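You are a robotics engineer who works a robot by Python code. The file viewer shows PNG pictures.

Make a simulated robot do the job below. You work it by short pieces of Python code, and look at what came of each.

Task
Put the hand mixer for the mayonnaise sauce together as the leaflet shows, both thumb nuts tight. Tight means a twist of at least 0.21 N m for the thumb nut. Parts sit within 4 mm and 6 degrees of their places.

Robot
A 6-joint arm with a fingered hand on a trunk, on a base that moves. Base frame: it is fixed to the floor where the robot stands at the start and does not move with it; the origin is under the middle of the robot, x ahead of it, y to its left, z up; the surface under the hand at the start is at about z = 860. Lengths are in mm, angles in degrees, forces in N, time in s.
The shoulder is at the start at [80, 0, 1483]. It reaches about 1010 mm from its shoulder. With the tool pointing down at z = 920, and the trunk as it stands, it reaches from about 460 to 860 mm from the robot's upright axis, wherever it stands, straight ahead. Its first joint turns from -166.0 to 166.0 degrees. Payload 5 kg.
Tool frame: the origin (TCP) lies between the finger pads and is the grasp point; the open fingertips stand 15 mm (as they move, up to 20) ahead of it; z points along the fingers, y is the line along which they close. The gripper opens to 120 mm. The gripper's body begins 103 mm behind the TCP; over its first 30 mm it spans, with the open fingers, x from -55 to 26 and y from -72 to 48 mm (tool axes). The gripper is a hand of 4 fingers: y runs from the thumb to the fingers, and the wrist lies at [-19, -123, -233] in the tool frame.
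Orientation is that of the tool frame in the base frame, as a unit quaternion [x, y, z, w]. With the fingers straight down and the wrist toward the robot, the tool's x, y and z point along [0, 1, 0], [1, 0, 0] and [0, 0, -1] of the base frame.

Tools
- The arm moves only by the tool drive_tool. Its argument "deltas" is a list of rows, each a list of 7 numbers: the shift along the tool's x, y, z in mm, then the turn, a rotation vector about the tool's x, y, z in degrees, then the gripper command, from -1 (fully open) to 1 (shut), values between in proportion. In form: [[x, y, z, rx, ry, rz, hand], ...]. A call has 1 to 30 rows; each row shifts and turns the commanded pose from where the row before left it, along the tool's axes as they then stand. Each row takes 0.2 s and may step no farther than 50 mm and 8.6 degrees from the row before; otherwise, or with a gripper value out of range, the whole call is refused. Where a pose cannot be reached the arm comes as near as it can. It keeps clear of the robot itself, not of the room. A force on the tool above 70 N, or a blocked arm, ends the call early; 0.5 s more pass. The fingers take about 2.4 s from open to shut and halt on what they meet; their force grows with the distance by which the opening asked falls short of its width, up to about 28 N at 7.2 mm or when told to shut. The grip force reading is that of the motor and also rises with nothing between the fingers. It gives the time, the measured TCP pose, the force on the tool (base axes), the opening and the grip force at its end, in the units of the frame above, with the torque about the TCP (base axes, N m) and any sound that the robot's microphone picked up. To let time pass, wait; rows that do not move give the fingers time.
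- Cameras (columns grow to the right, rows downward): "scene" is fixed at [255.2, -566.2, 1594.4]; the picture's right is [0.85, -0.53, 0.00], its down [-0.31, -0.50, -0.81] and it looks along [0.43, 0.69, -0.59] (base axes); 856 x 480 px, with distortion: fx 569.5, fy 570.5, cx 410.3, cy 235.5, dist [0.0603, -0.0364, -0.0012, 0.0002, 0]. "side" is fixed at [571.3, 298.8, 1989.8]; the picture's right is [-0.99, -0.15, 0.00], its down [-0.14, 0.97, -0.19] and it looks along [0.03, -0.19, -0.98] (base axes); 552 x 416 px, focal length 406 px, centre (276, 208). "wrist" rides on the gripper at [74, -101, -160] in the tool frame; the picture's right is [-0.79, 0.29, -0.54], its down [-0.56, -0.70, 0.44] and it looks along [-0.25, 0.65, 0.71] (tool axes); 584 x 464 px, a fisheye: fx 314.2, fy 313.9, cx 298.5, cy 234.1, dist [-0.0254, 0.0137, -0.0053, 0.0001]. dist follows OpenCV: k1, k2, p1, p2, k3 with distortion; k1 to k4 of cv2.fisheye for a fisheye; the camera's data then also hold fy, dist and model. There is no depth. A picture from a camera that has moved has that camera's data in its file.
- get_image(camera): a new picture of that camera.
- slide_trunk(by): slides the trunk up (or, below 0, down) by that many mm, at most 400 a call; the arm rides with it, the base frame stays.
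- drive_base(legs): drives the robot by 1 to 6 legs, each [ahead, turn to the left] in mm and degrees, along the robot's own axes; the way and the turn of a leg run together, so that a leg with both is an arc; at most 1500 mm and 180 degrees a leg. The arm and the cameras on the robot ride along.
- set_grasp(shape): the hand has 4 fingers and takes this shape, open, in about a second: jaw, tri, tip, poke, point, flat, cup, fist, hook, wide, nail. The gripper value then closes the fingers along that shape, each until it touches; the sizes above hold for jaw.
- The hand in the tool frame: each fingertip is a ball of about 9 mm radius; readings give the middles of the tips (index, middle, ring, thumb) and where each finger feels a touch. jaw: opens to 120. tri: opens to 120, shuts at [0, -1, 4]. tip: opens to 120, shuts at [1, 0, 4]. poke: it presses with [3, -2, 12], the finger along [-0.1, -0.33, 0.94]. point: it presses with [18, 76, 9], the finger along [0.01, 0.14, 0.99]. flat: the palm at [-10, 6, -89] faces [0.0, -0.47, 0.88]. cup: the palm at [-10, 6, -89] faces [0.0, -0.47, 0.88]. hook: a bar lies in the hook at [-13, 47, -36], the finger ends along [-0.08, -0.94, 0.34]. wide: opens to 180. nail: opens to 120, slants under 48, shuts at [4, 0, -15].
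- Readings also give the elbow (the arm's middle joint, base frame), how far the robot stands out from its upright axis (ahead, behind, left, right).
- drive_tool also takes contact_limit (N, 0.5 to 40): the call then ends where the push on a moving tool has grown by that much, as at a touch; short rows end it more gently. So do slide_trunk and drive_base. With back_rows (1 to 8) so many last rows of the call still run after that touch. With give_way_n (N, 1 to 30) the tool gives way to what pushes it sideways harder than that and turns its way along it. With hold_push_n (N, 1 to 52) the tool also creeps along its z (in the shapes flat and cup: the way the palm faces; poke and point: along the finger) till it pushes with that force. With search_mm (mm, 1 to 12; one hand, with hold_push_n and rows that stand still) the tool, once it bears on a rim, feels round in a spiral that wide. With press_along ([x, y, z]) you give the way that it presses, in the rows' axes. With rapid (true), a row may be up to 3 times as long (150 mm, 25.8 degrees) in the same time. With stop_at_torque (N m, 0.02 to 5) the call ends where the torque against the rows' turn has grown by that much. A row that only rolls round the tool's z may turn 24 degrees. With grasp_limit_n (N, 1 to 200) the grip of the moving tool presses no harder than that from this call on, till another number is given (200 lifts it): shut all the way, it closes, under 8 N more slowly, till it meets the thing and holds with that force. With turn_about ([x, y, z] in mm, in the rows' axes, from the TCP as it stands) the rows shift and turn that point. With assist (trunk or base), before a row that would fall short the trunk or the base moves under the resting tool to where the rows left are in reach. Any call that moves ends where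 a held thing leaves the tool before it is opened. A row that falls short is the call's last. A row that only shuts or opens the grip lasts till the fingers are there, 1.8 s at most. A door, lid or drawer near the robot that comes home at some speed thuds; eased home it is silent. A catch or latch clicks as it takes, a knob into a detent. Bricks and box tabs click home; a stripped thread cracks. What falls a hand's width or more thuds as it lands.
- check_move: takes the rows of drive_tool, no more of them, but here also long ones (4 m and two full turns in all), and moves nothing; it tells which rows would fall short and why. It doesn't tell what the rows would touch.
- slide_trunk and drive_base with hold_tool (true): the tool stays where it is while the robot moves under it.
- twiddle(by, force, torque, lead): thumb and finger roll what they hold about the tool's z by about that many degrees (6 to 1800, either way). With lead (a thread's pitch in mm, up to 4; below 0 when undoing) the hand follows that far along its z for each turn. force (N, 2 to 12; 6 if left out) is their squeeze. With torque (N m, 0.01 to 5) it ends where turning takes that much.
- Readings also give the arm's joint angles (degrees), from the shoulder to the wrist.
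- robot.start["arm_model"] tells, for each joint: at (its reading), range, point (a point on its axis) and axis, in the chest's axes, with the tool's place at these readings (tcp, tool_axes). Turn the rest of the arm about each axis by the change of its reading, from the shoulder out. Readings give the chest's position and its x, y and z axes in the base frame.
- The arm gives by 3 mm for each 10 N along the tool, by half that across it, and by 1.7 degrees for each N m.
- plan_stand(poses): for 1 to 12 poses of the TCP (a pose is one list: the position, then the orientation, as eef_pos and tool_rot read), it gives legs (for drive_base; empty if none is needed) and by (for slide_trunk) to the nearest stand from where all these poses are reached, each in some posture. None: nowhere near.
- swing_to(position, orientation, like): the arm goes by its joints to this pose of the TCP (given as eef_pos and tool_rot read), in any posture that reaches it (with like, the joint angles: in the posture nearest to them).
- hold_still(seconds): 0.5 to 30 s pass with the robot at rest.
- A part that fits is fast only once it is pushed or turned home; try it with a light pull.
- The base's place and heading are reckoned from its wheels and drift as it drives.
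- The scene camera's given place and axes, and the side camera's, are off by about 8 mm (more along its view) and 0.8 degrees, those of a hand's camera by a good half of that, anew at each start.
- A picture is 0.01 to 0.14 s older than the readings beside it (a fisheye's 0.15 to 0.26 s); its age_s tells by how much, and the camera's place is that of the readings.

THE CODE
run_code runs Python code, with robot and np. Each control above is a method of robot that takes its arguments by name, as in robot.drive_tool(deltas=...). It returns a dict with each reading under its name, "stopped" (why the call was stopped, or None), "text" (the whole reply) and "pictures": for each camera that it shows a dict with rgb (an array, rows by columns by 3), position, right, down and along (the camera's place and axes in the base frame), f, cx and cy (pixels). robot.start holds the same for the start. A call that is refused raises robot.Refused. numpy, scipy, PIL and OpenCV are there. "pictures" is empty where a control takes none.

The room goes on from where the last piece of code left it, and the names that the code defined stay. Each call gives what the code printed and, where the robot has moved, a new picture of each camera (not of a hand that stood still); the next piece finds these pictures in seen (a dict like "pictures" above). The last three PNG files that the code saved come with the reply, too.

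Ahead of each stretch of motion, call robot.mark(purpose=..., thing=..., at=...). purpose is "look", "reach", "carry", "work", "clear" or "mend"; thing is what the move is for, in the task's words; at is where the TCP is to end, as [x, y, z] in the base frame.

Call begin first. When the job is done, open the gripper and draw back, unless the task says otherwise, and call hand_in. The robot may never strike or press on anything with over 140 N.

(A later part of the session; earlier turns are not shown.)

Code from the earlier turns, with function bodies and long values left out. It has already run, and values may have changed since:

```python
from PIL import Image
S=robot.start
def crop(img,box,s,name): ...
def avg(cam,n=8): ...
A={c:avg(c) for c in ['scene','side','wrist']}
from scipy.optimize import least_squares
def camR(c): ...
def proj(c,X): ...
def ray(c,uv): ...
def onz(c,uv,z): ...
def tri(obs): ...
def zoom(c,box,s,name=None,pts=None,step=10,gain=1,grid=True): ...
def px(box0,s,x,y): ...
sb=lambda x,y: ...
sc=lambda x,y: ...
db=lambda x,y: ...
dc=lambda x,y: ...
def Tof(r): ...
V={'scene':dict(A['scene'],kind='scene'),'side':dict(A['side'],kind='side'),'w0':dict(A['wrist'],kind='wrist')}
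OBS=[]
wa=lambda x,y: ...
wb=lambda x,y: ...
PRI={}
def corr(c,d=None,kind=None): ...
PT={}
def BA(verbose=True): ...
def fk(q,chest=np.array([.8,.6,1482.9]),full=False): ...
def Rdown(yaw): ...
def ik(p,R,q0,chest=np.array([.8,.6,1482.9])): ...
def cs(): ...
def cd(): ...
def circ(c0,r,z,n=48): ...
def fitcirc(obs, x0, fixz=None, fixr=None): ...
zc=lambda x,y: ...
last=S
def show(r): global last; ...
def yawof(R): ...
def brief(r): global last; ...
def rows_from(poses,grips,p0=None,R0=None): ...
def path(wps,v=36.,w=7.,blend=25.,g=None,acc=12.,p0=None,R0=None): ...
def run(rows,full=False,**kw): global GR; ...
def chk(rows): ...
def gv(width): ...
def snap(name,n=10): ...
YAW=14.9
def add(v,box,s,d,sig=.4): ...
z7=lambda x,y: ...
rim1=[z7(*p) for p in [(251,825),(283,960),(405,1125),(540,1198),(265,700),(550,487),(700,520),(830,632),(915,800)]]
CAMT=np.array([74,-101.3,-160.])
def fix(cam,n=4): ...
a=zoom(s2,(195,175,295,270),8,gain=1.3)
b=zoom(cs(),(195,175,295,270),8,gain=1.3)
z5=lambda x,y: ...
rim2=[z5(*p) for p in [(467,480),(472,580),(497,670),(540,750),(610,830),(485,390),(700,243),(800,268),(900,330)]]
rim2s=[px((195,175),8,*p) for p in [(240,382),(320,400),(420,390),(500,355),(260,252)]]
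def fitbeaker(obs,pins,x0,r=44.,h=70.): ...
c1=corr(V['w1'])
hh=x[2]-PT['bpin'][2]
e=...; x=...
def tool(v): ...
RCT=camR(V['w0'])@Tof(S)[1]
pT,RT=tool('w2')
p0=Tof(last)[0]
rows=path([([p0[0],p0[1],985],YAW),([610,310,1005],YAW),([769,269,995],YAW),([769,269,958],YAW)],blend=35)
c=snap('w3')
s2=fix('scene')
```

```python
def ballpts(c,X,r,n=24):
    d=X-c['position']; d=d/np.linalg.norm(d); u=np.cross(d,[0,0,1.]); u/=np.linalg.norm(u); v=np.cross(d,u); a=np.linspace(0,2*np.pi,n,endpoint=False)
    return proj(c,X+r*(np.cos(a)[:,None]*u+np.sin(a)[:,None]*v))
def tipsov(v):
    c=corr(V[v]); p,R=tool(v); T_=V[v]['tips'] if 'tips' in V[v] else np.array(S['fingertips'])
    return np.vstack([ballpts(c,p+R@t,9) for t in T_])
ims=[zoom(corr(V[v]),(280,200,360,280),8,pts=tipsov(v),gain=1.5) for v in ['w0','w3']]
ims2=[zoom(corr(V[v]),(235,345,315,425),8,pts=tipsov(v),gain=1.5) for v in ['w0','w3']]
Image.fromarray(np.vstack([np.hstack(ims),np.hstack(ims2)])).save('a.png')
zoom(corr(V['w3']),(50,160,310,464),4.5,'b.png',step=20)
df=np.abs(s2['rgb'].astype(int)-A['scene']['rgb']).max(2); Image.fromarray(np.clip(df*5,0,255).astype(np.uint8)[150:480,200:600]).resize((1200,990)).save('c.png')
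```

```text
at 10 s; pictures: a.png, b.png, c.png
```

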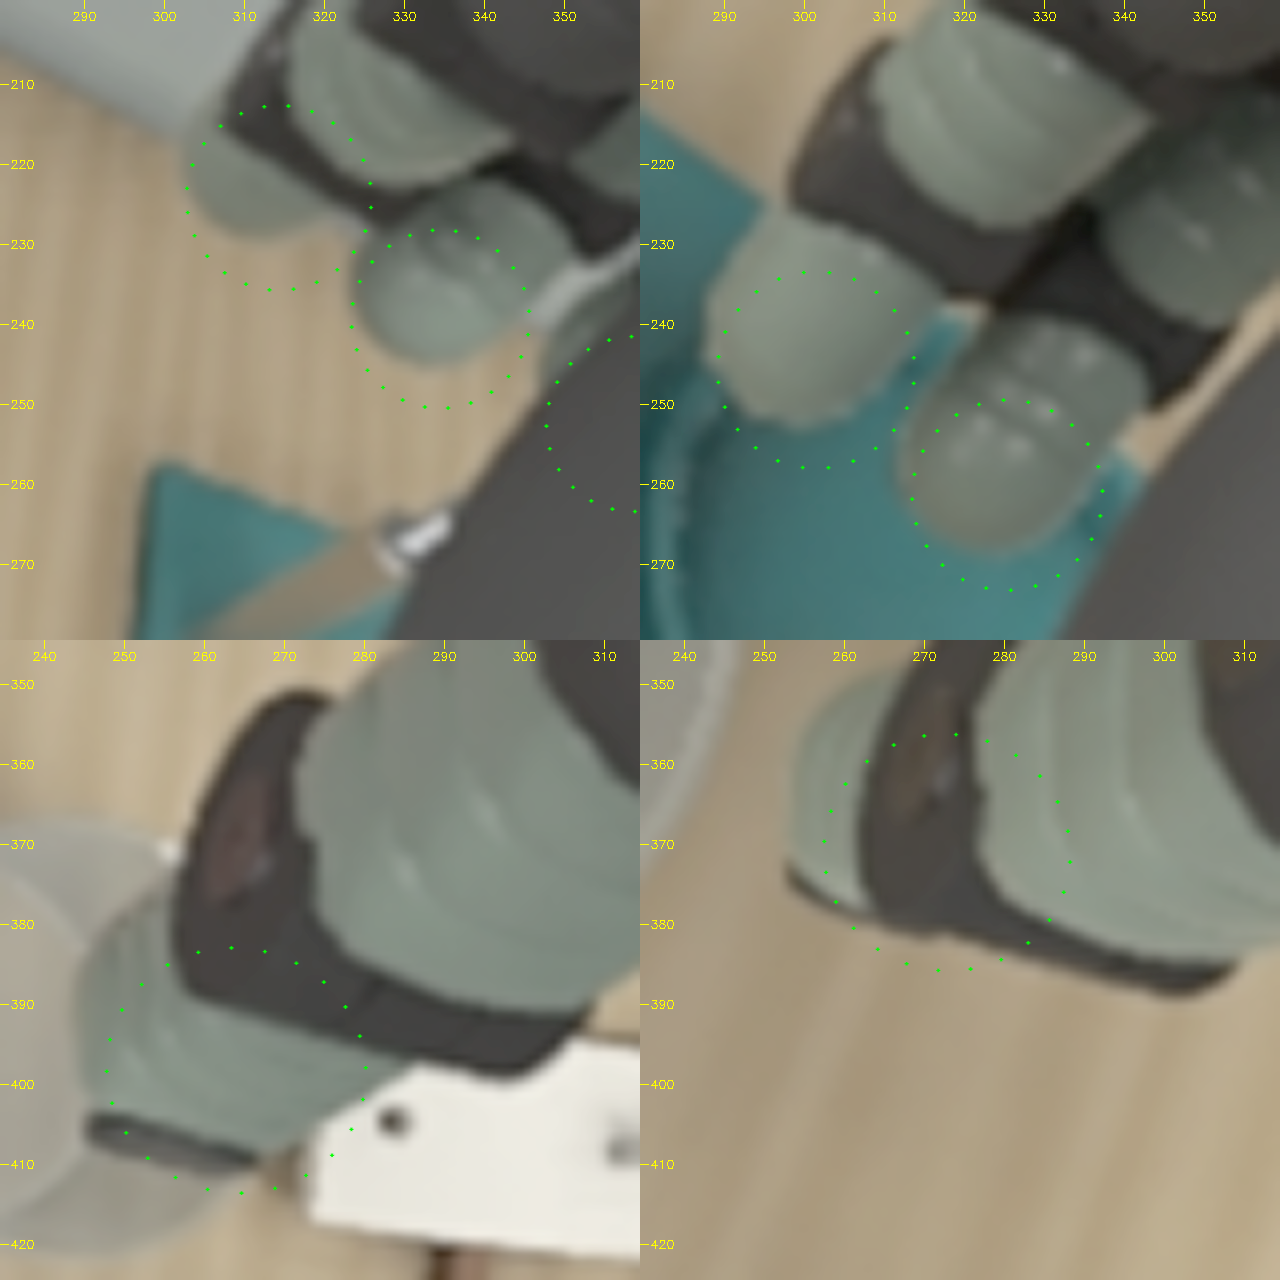

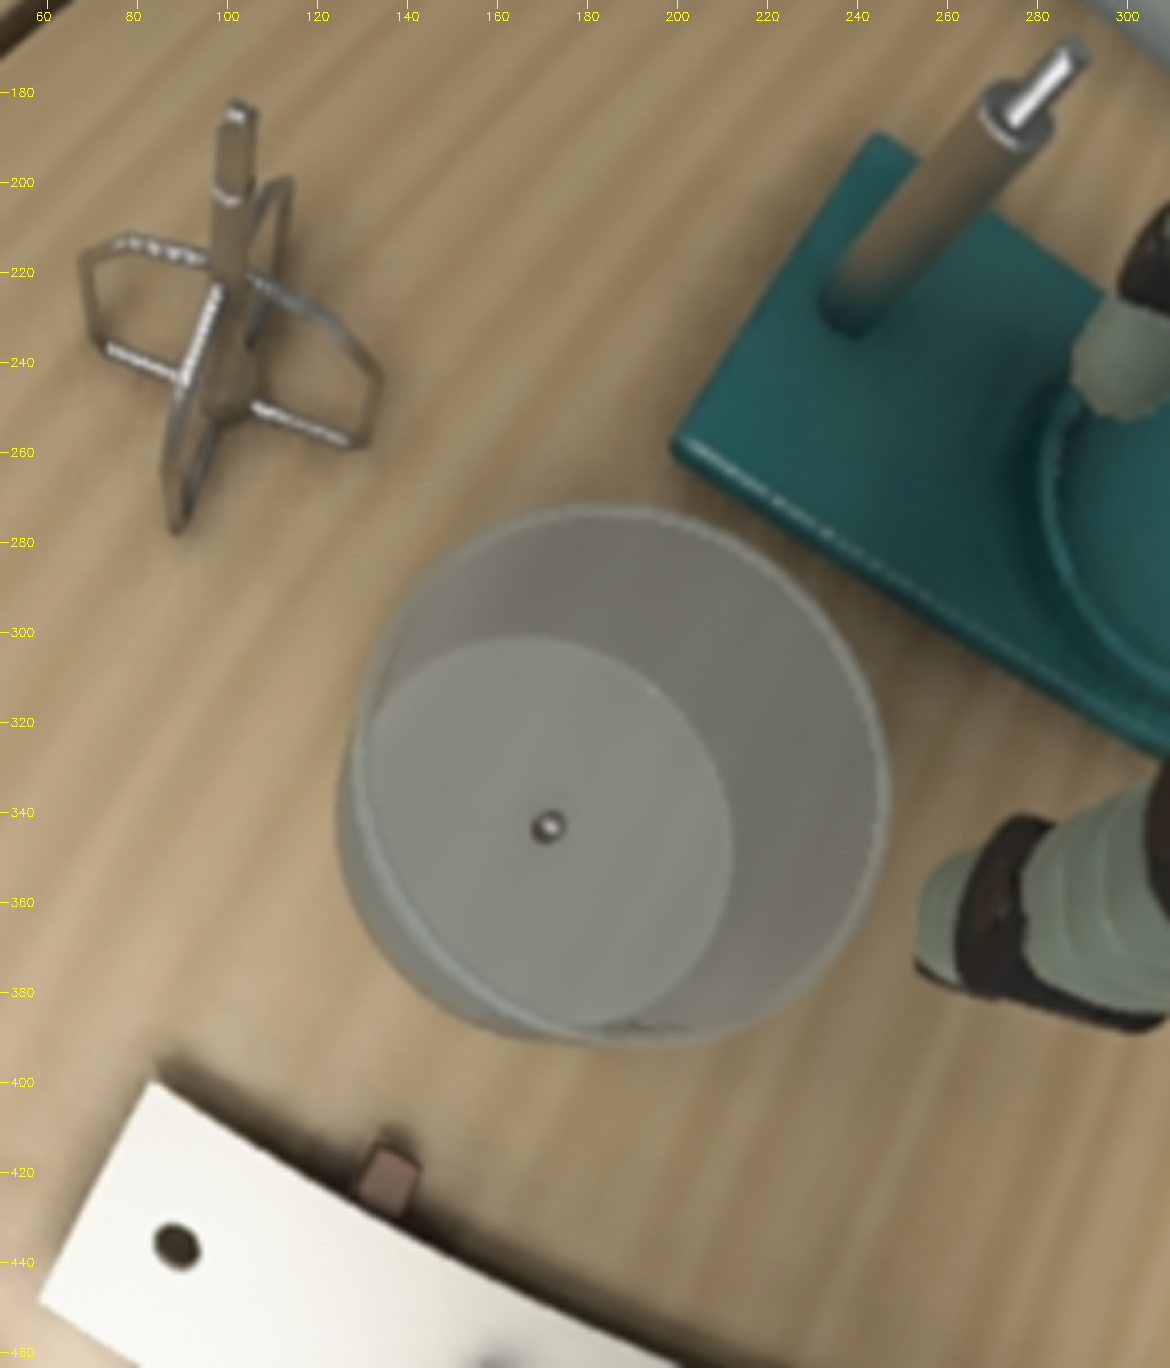

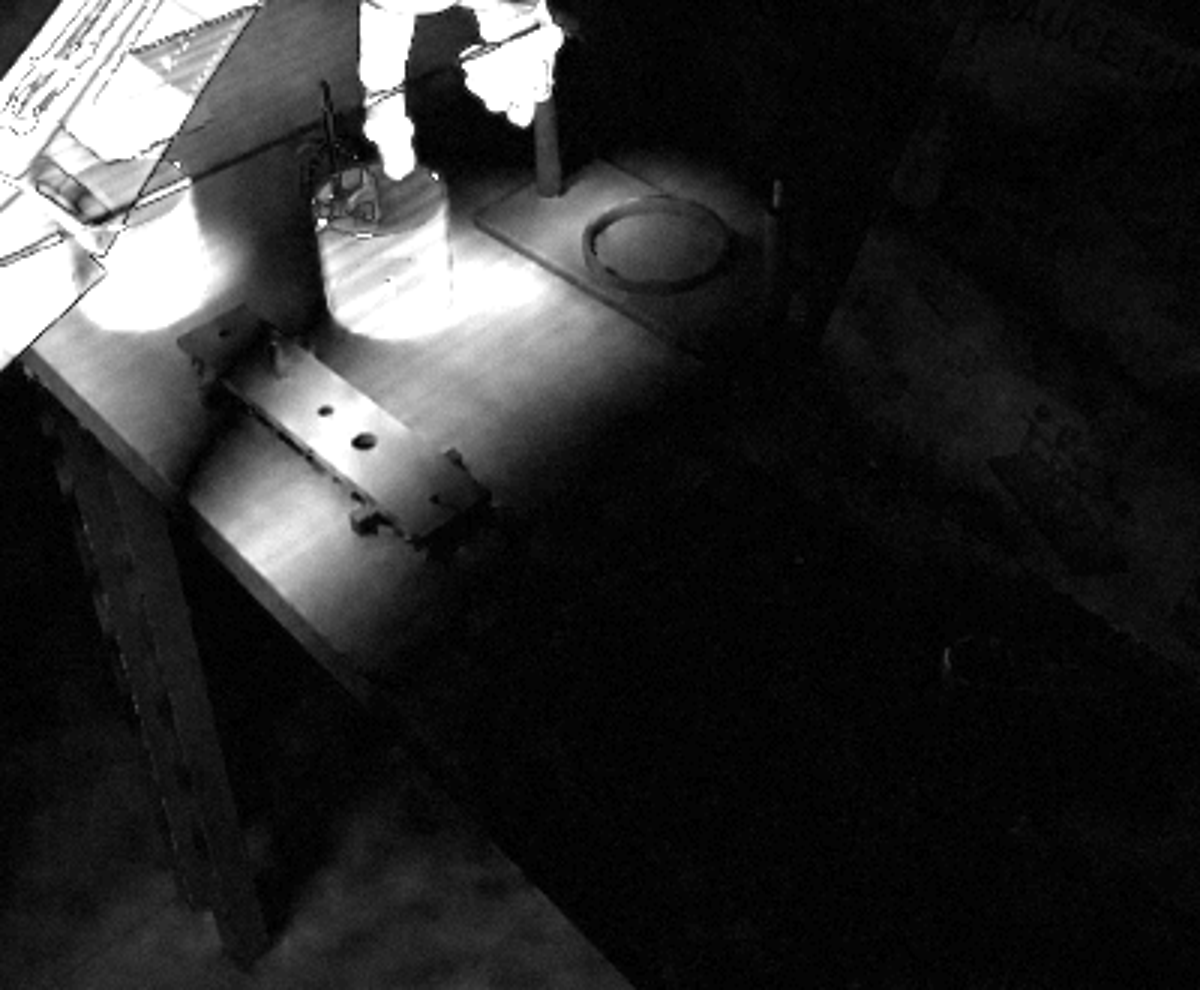

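```python
add('w3',(50,160),4.5,dict(hL=(177,1247,.25),whisk=(238,113,.7),postL=(1068,55,.7),bNL=(680,441,.7),bFL=(880,137,.7)))
add('w3',(130,130),4,dict(tFL=(1034,1118,.6),tFR=(1378,1267,.6)))
def addtip(v,i,duv,sig=1.):
    c=corr(V[v]); p,R=tool(v); T_=V[v]['tips'] if 'tips' in V[v] else np.array(S['fingertips'])
    X=p+R@T_[i]; n='tip%d%s'%(i,v); PRI[n]=(X,np.ones(3)*.5); PT[n]=X.copy(); OBS.append((v,n,proj(c,X)[0]+duv,sig))
addtip('w3',1,[-1.8,-4.7]); addtip('w3',0,[-2,-4.7]); addtip('w0',1,[-.5,-4.8]); addtip('w0',0,[-1.8,-5.3]); addtip('w0',3,[-4.2,-3.8],1.5); addtip('w3',3,[-4.6,-4.7],1.5)
BA()
c=corr(V['w3']); z4=lambda x,y:px((50,160),4.5,x,y)
rim3=[z4(*p) for p in [(610,509),(760,560),(850,660),(884,790),(850,920),(760,1015),(640,1042),(520,1012),(420,925),(363,790),(440,585)]]
x,e=fitcirc([(c,rim3)],[590,330,940,44],fixr=44.); print(x,e); print(tri([(c,z4(550,826)),(cs(),(330.7,244))]))
# ring: crest of its wall
z8=lambda x,y:px((340,140),8,x,y); z44=lambda x,y:px((130,130),4,x,y)
rg_s=[z8(*p) for p in [(443,720),(490,790),(630,832),(760,795),(818,712),(760,635),(640,605),(500,640)]]
rg_w=[z44(*p) for p in [(612,570),(625,635),(670,700),(730,742),(622,490)]]
print(fitcirc([(cs(),rg_s),(c,rg_w)],[771,268,880,48]))
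zoom(c,(80,170,125,235),18,'a.png',gain=1.2,step=5)
```

```text
scene [-2.73, 3.32, 3.64, 0.47, 0.84, -0.22] sd [3.4, 3.16, 3.12, 0.16, 0.16, 0.14]
side [-5.21, -2.94, -0.02, 0.19, -0.3, 0.09] sd [4.99, 3.85, 2.75, 0.2, 0.26, 0.13]
wrist [1.21, 3.44, 1.27, -0.19, 0.07, -0.07] sd [0.56, 0.68, 1.54, 0.12, 0.1, 0.11]
axle [488.1 271.4 907.3] [1.2 0.8 1.4]
bFL [791.8 403.9 869. ] [1.5 0.9 1.6]
bNL [678.9 374.2 868.7] [1.3 0.8 1.6]
bNR [743.6 127.4 868.9] [1.5 1.2 1.6]
bpin [450.2 433.8 872.2] [1.2 0.8 1.6]
cap [ 653.9 -199.2  878.6] [1.8 1.7 1.8]
crank [669.6 -41.8 886.8] [1.6 1.4 1.6]
cup [ 695.9 -159.1  907.6] [1.7 1.6 1.7]
gear [644.4 -47.  884.3] [1.6 1.4 1.6]
hB [508.1 186.  879. ] [1.2 0.9 1.4]
hL [473.7 331.9 879. ] [1.1 0.6 1.4]
hM [498.9 224.8 879. ] [1.2 0.8 1.4]
hR [524.  117.9 879. ] [1.3 1.  1.4]
knob [535.   11.6 905.2] [1.4 1.3 1.6]
nutA [ 545.7 -116.3  880.8] [1.6 1.5 1.7]
nutB [ 636.1 -162.8  880.8] [1.7 1.6 1.7]
pinion [601.2   8.6 882.8] [1.5 1.3 1.6]
postL [738.1 371.6 982.8] [1.4 0.7 1.4]
postR [794.  159.8 982.8] [1.7 1.3 1.4]
ring [769.2 265.7 880.3] [1.6 1.2 1.9]
tFL [706.4  65.6 863.7] [1.5 1.2 1.6]
tFR [ 758.8 -196.6  863.8] [1.9 1.7 1.6]
tNL [493.1  21.9 863.5] [1.4 1.3 1.6]
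tNR [ 545.4 -239.1  863.8] [1.8 1.8 1.6]
tip0w0 [ 534.6  549.  1234.2] [0.5 0.4 0.5]
tip0w3 [678.4 324.7 995.6] [0.5 0.4 0.5]
tip1w0 [ 536.4  526.9 1232.3] [0.5 0.5 0.5]
tip1w3 [685.  303.1 995.7] [0.5 0.4 0.5]
tip3w0 [ 398.7  540.7 1236.1] [0.5 0.5 0.5]
tip3w3 [590.7 289.9 997.1] [0.5 0.5 0.5]
whisk [604.8 451.4 967.2] [1.2 0.8 1.5]
scene rms 0.16 []
side rms 0.34 []
w0 rms 0.28 []
w1 rms 0.23 []
w2 rms 0.13 []
w3 rms 0.38 []
[592.5 333.7 940.4  44. ] [ 0.3  0.5  0.5 -0.2 -0.9  0.   0.   0.3  0.2  0.5 -1.4]
(array([593.9, 334.1, 868.3]), [array([ 0.9, -0.7]), array([-0.5,  0.2])])
(array([766.7, 264.7, 883.6,  50.3]), array([-1.3, -1.6,  0.6, -1.3, -0.2,  0.7,  0.8, -1.3, -0.4,  1.3,  1.2,  1.4,  0.2]))
at 10 s; pictures: a.png
```

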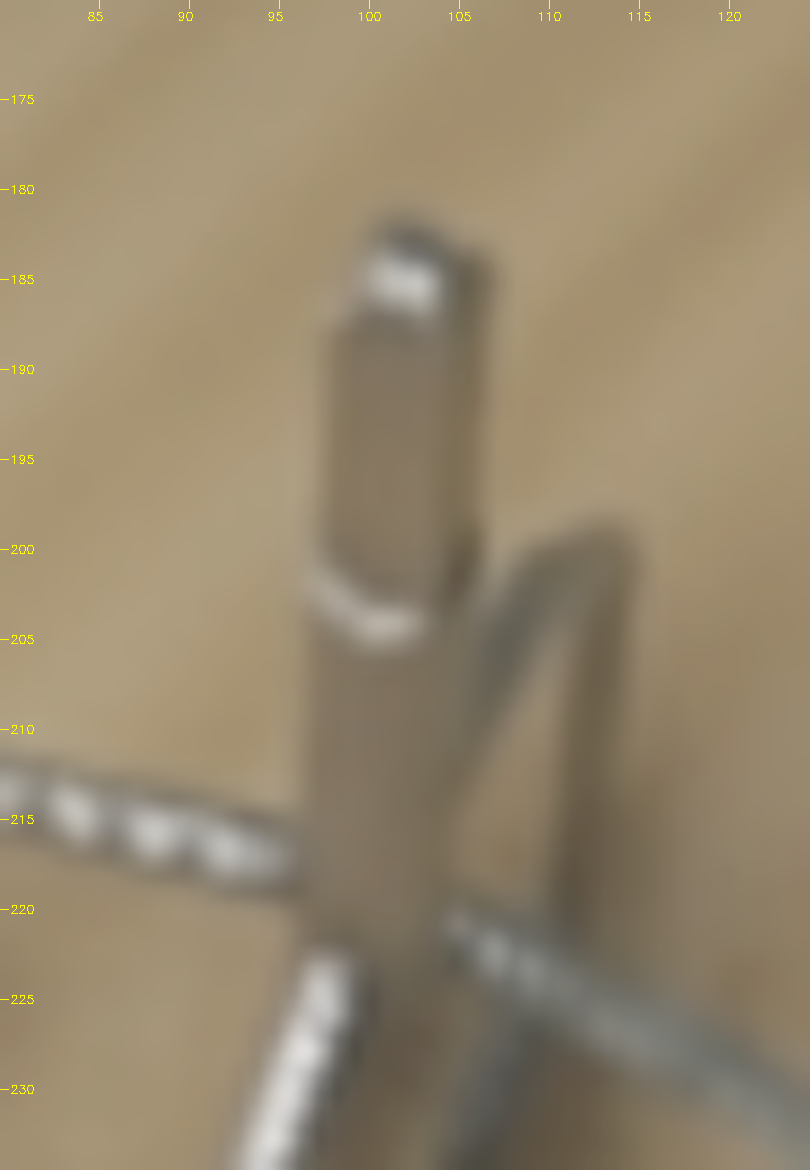

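```python
robot.mark(purpose='mend',thing='beaker',at=[592.6,341,908])
brief(robot.set_grasp(shape='jaw')); GR=-1.
rows=path([([592.6,341,985],YAW),([592.6,341,908],YAW)],v=28,acc=10,blend=15); run(rows)
run([[0,0,0,0,0,0,1]],full=True,grasp_limit_n=20)
c=snap('w4'); zoom(c,(170,170,420,440),4,'a.png')
```

```text
t 10.4 pos [ 639.4  303.9 1001.8] yaw 14.8 tilt [-0.4 -0.3] F [-0.3, -0.4, 0.3] T [0.0, -0.02, 0.0] w 113.8 gf 0.0 stop None
t 12.8 pos [592.6 340.9 908.1] yaw 14.6 tilt [-0.1  0.1] F [0.3, -0.1, 0.5] T [0.01, 0.01, 0.01] w 112.9 gf 0.2 stop None
clock: 15.6
eef_pos: [592.8, 340.2, 906.9]
tool_rot: [0.611, 0.792, 0.003, -0.001]
contact_force: [1.0, -0.4, 2.4]
mean force: [-0.2, 0.01, 0.53]
ft_torque: [0.03, -0.18, 0.02]
gripper_width: 95.7
grip_force: 20.4
shape: jaw
fingertips: [[8.5, 49.5, 3.9], [-14.1, 51.4, 5.2], [-35.1, 45.7, -0.7], [0.6, -52.0, 5.6]]
touch: [[7.2, 44.4, 4.7], [-13.5, 45.0, 5.1], -, [-0.3, -41.8, -40.0]]
joint angles: [-36.1, 16.5, 0.0, 86.2, -13.7, -68.0, 22.6]
elbow: [202.9, 92.0, 1100.6]
joints allow a turn about the tool's z of: [100.0, -120.0]
trunk travel left (down, up): [-762.0, 78.0]
robot x, y, heading: [0.1, 0.4, 0.1]
stands out: [683.0, 296.0, 399.0, 338.0]
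chest position: [0.0, -0.2, 1482.5]
chest axes: [[1.0, 0.0, -0.0001], [0.0, 1.0, -0.0001], [0.0001, 0.0001, 1.0]]
  yaw 14.70 z-axis [0.002, 0.006, -1.0]
at 16 s; pictures: scene, wrist, side, a.png
```

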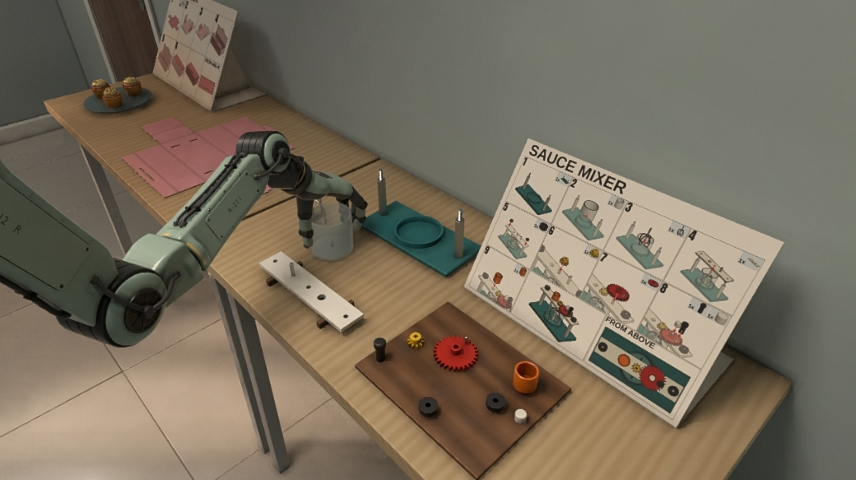

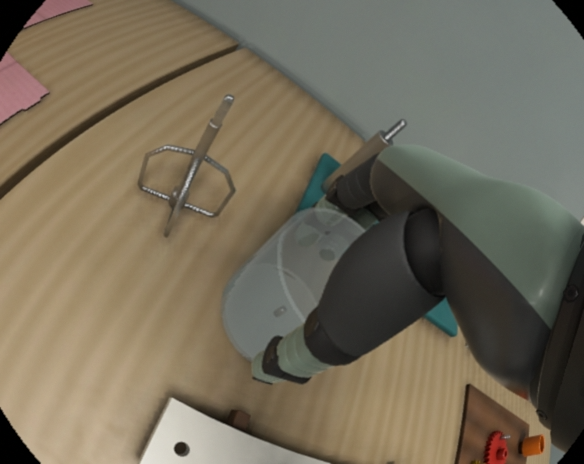

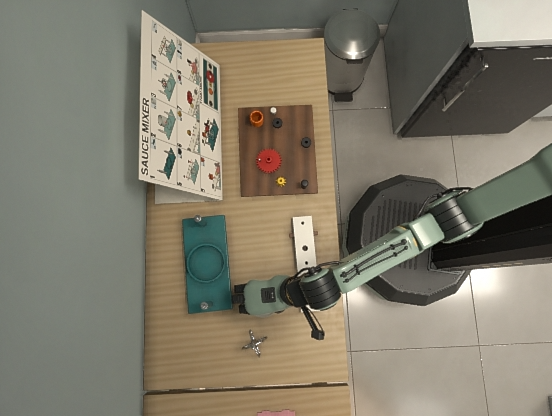

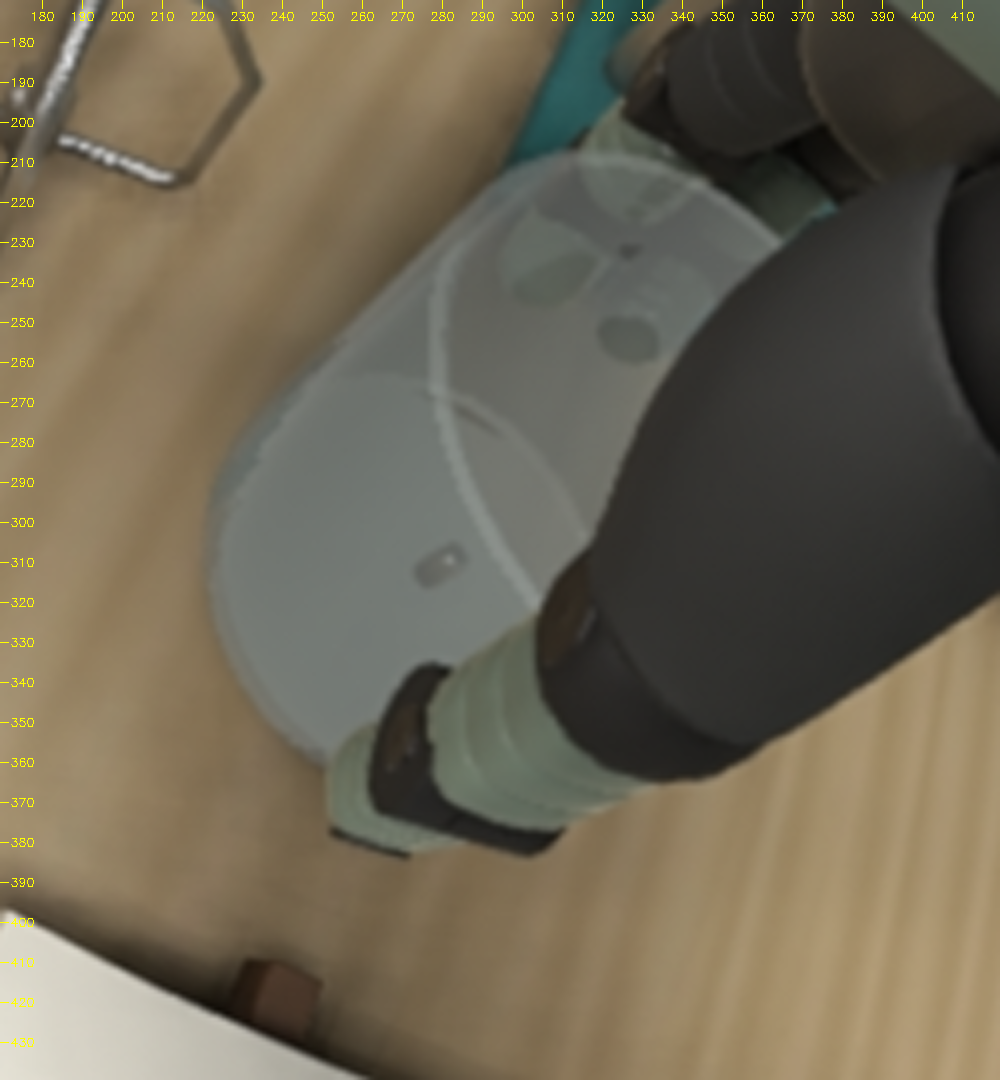

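```python
robot.mark(purpose='carry',thing='beaker',at=[768,272,918])
p0=Tof(last)[0]
rows=path([([p0[0]+3,p0[1]-1,p0[2]+36],YAW)],v=10,acc=4); run(rows+[[0,0,0,0,0,0,1]]*2,full=True)
c5=snap('w5'); a=zoom(c,(200,190,380,400),4.4); b=zoom(c5,(200,190,380,400),4.4); Image.fromarray(np.hstack([a,b])).save('a.png')
s2=fix('scene'); zoom(s2,(280,170,390,280),9,'b.png',gain=1.3)
```

```text
clock: 17.2
eef_pos: [597.6, 339.1, 943.8]
tool_rot: [0.607, 0.794, -0.004, -0.002]
contact_force: [0.5, -1.0, -0.9]
mean force: [0.0, 0.07, -1.05]
ft_torque: [0.0, 0.01, -0.01]
gripper_width: 95.2
grip_force: 19.7
shape: jaw
fingertips: [[8.0, 48.9, 5.1], [-14.1, 51.4, 5.2], [-35.1, 45.7, -0.7], [0.6, -52.0, 5.6]]
touch: [[6.9, 42.8, 5.1], [-12.6, 44.0, 4.9], -, [-0.1, -40.6, -40.2]]
joint angles: [-35.6, 18.0, 0.0, 90.3, -12.7, -73.9, 20.0]
elbow: [210.7, 95.3, 1107.7]
joints allow a turn about the tool's z of: [100.0, -120.0]
trunk travel left (down, up): [-762.0, 78.0]
robot x, y, heading: [0.1, 0.4, 0.1]
stands out: [687.0, 296.0, 398.0, 338.0]
chest position: [0.2, 0.0, 1482.5]
chest axes: [[1.0, 0.0, -0.0003], [0.0, 1.0, -0.0002], [0.0003, 0.0002, 1.0]]
  yaw 15.20 z-axis [-0.008, -0.004, -1.0]
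at 17 s; pictures: scene, wrist, side, a.png, b.png
```

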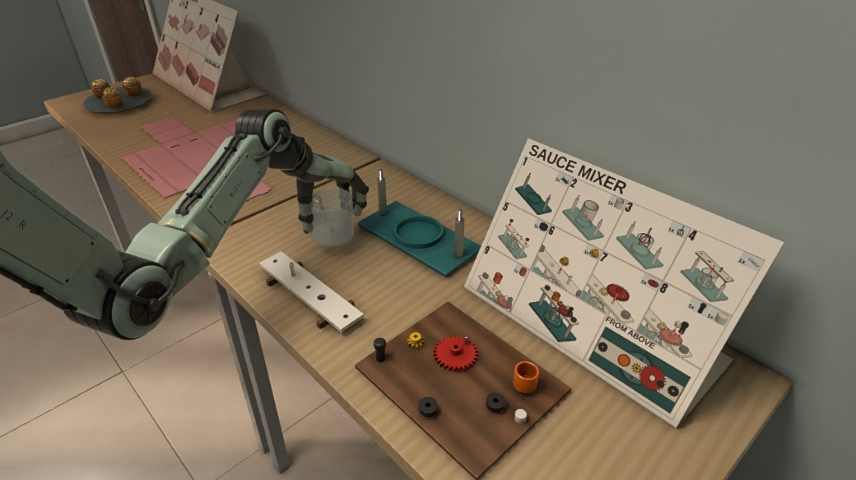

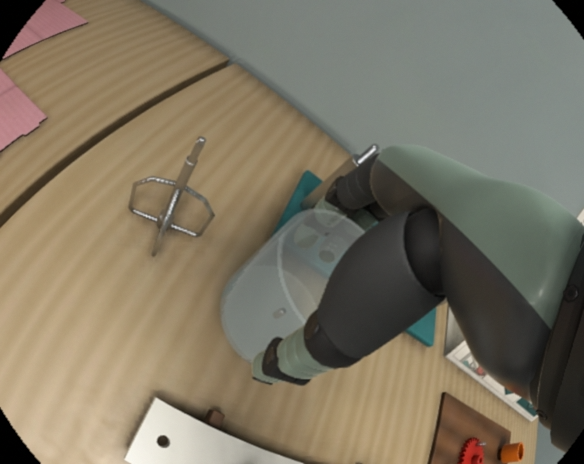

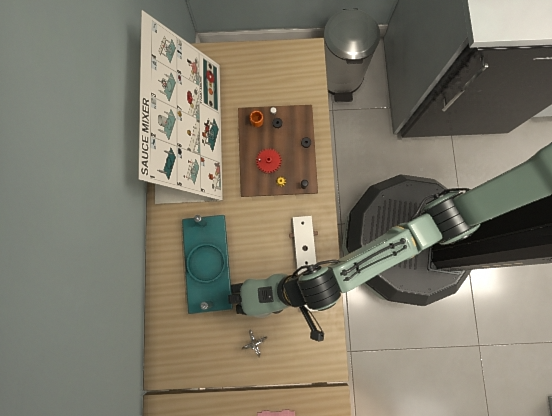

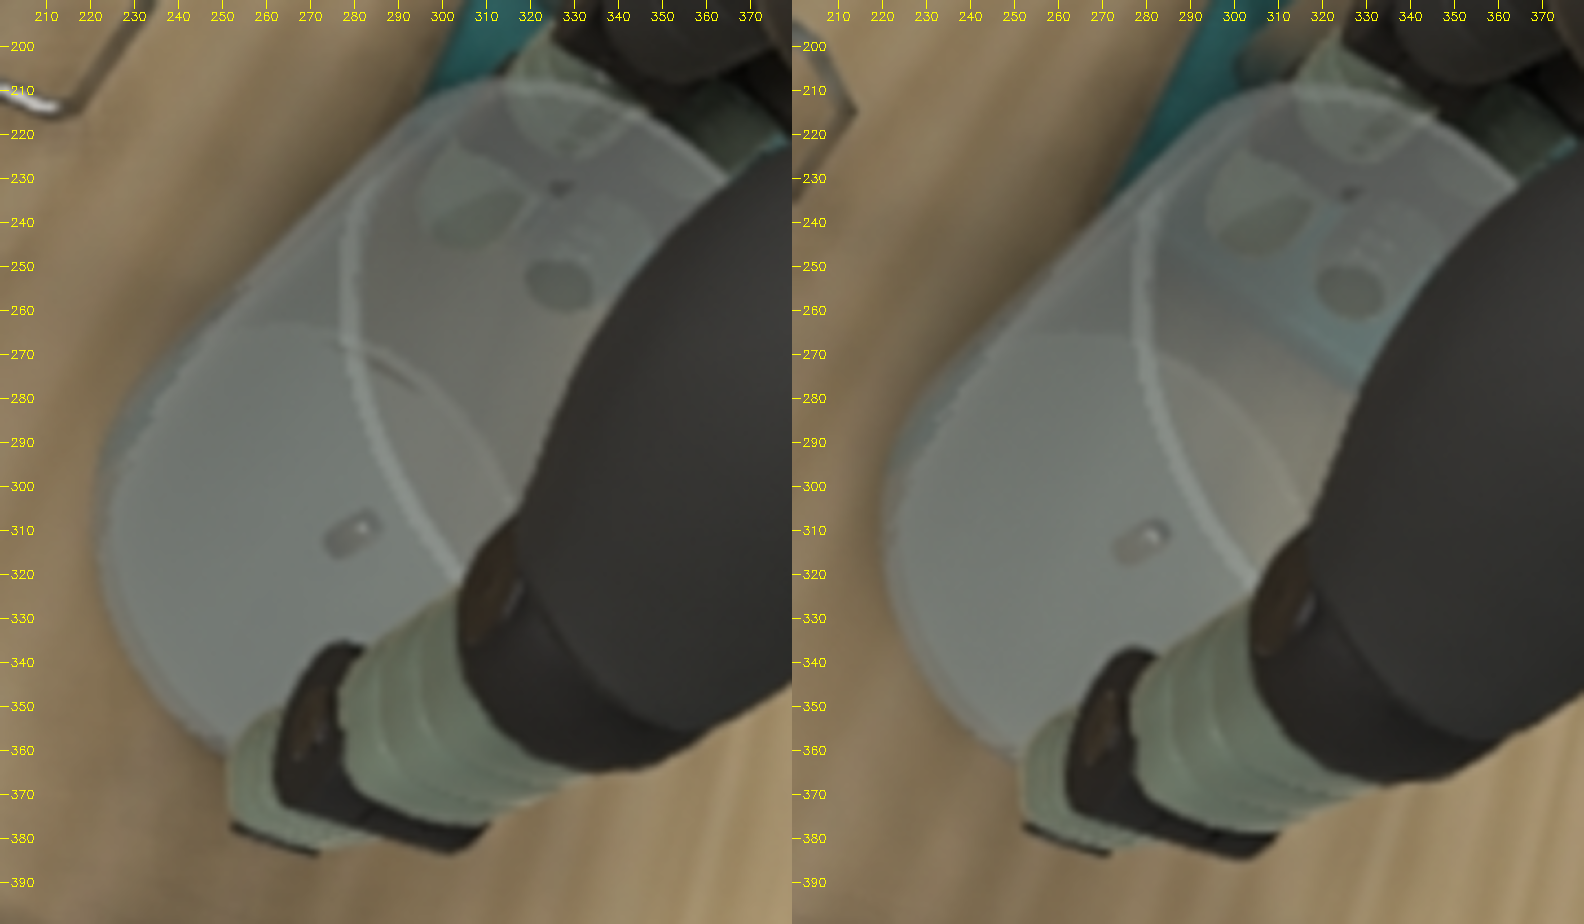

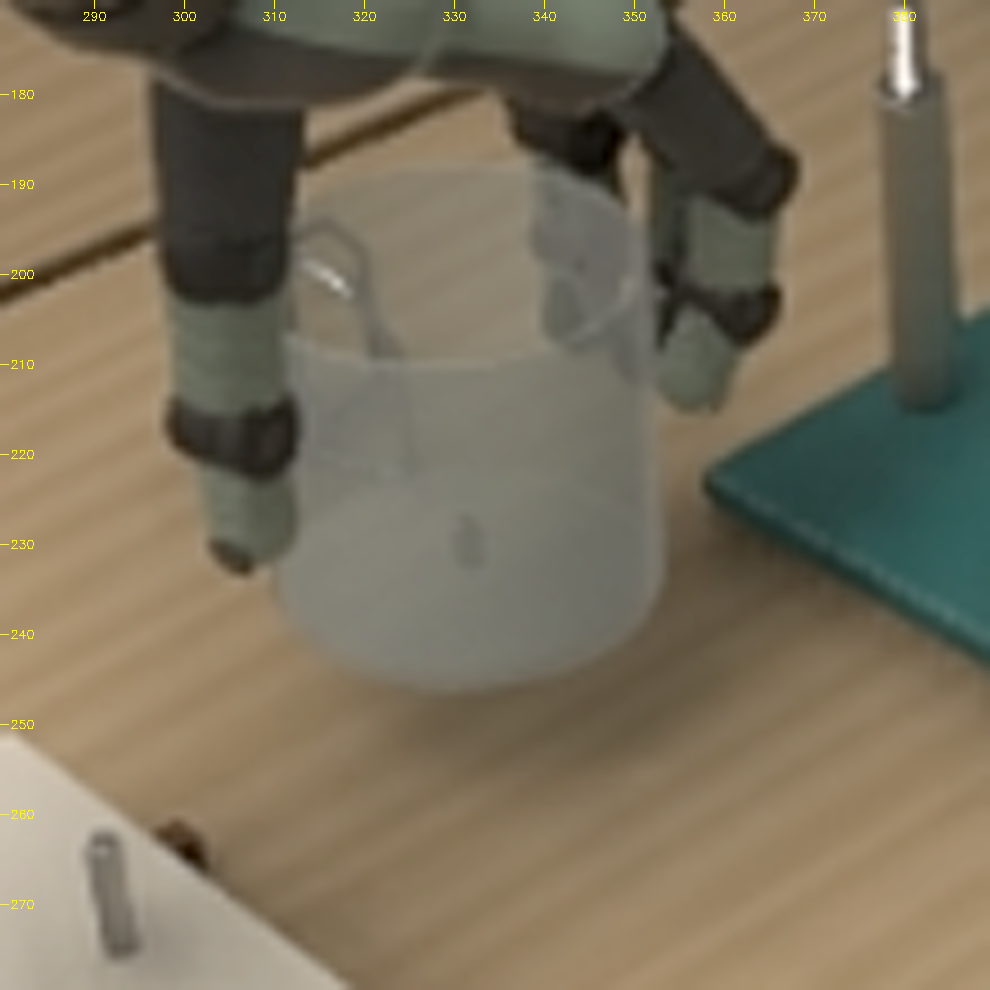

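```python
zw=lambda x,y:px((200,190),4.4,x-792,y)
rim5=[zw(*p) for p in [(1143,290),(1152,390),(1190,480),(1245,575),(1155,200),(1320,92),(1420,115),(1505,178)]]
rim5s=[px((280,170),9,*p) for p in [(330,350),(450,367),(560,340),(625,290),(450,168),(340,195)]]
x,e=fitbeaker([(c5,rim5),(cs(),rim5s)],[(c5,zw(1153,533)),(cs(),px((280,170),9,466,523))],[597,334,978,0,0],44,69.)
pT,RT=tool('w5'); nb=np.array([x[3],x[4],1]); print(x[:3],np.degrees(x[3:]),e); BB=(x[:3]-82*nb-pT)@RT; print(pT,'rim in tool',(x[:3]-pT)@RT,'bottom',BB,'axis',np.round(nb@RT,3).tolist())
RING=np.array([767.5,265.3,869.])
tgt=RING+[0,0,24]-Rdown(YAW)@BB; print(tgt)
rows=path([([680,282,946],YAW),([tgt[0],tgt[1],946],YAW),(tgt,YAW)],v=22,acc=6,blend=20); run(rows,full=True)
c=snap('w6'); zoom(c,(130,100,400,440),4,'a.png',pts=proj(c,list(PT.values())),step=20)
s2=fix('scene'); zoom(s2,(370,160,480,270),9,'b.png',gain=1.3)
```

```text
[604.5 333.5 977.8] [2.6 2.2] [-1.5 -0.9 -1.3 -0.2 -0.9 -0.4  0.8  0.1 -0.   1.1 -1.4 -3.6 -1.  -2.5  2.1  1.   1.   0.4]
[597.1 339.  942.7] rim in tool [ -7.4   5.4 -35.2] bottom [-9.2  1.7 46.9] axis [0.022, 0.045, -1.0]
[763.5 273.8 939.9]
clock: 20.1
eef_pos: [761.1, 275.8, 940.4]
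tool_rot: [0.611, 0.792, 0.001, 0.001]
contact_force: [-0.3, 0.1, -1.5]
ft_torque: [0.03, 0.01, -0.01]
gripper_width: 93.6
grip_force: 20.2
shape: jaw
fingertips: [[7.7, 47.9, 5.3], [-14.4, 50.6, 5.7], [-35.1, 45.7, -0.7], [-0.2, -52.8, 6.6]]
touch: [[6.6, 41.2, 4.8], [-11.2, 43.8, 5.4], -, [0.8, -42.2, -39.9]]
joint angles: [-21.6, 35.5, 0.0, 61.0, -5.0, -59.7, 7.9]
elbow: [329.1, 98.2, 1175.3]
joints allow a turn about the tool's z of: [60.0, -60.0]
trunk travel left (down, up): [-762.0, 78.0]
robot x, y, heading: [0.1, 0.4, 0.1]
stands out: [851.0, 296.0, 338.0, 338.0]
chest position: [-0.1, -0.2, 1482.5]
chest axes: [[1.0, 0.0, 0.0], [0.0, 1.0, -0.0001], [0.0, 0.0001, 1.0]]
  yaw 14.70 z-axis [0.003, 0.0, -1.0]
at 20 s; pictures: scene, wrist, side, a.png, b.png
```

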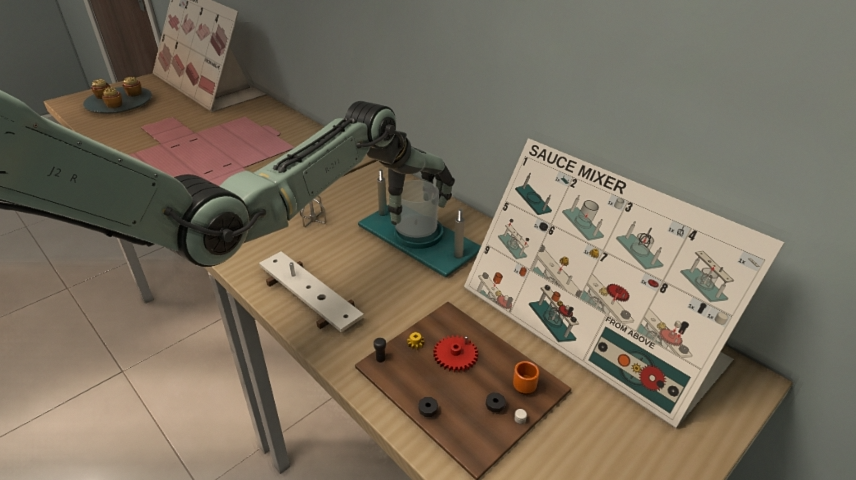

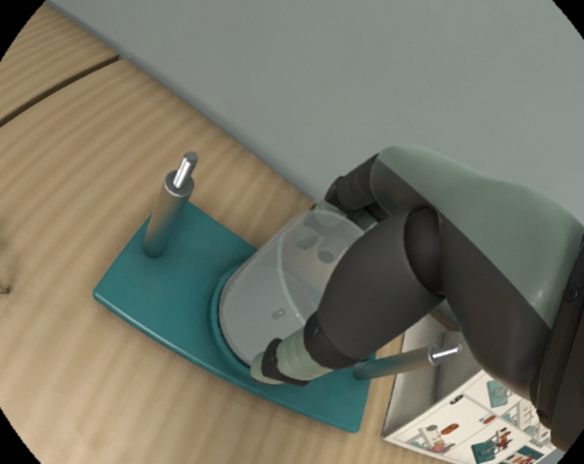

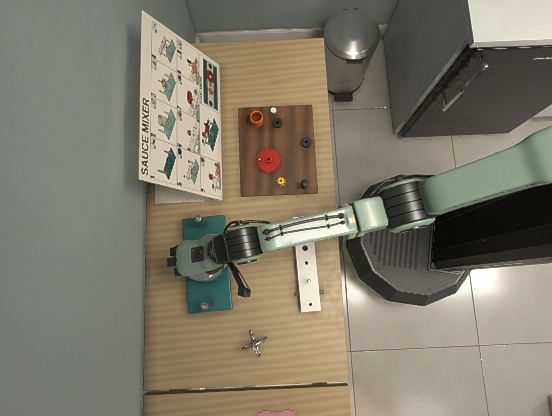

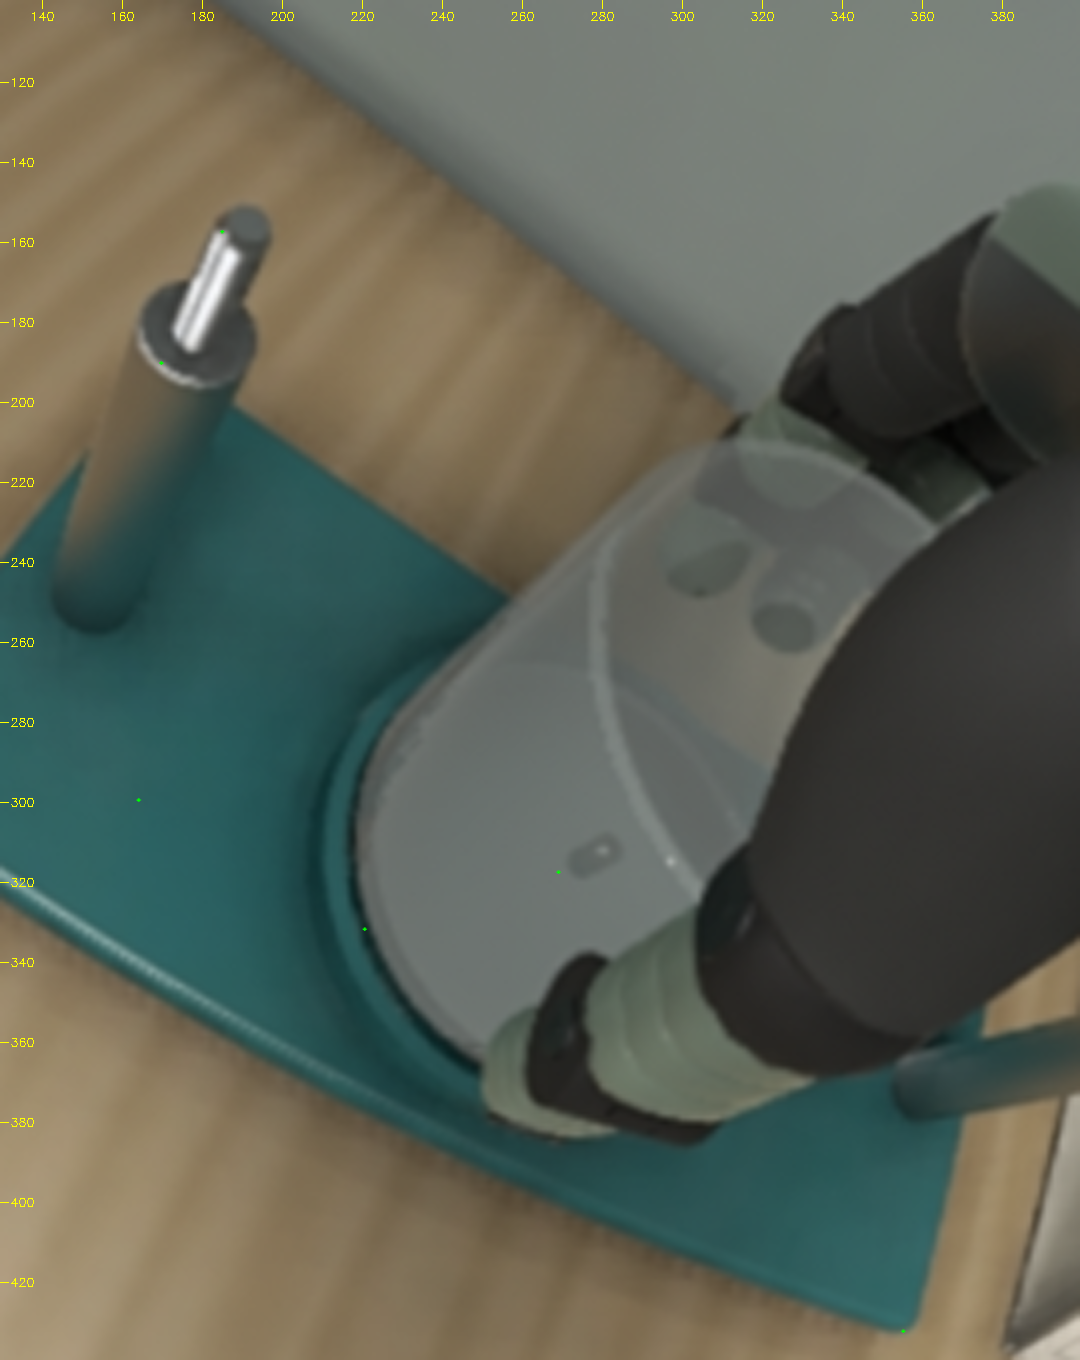

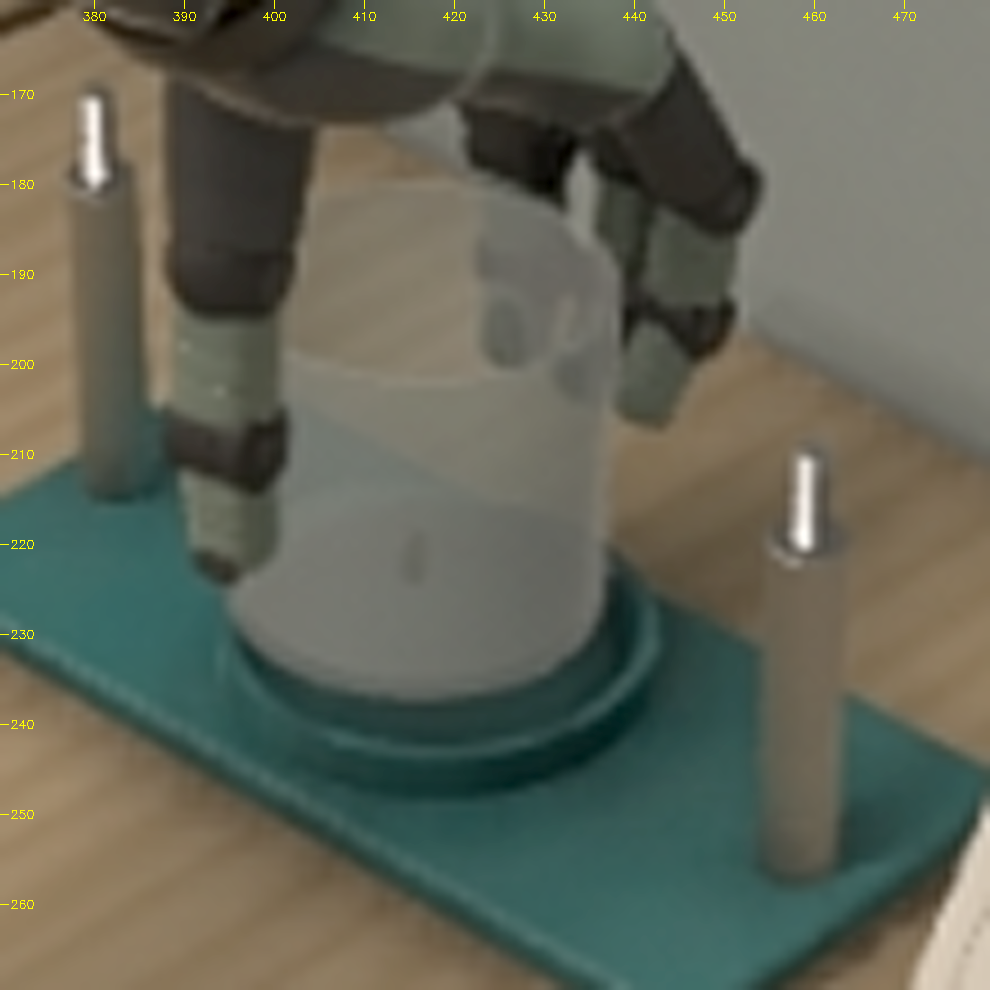

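```python
zoom(c,(150,140,215,205),14,'a.png',step=5,gain=1.2)
zoom(c,(345,330,475,440),10,'b.png',gain=1.2)
a=zoom(c,(80,270,130,320),10,gain=1.2); b=zoom(corr(V['w4']),(370,110,420,160),10,gain=1.2); d=zoom(corr(V['w3']),(255,155,305,205),10,gain=1.2)
e=zoom(corr(V['w4']),(205,85,255,135),10,gain=1.2); f=zoom(corr(V['w4']),(155,414,205,464),10,gain=1.2); g=zoom(corr(V['w5']),(140,414,190,464),10,gain=1.2)
Image.fromarray(np.vstack([np.hstack([a,b,d]),np.hstack([e,f,g])])).save('c.png')
```

```text
at 20 s; pictures: a.png, b.png, c.png
```

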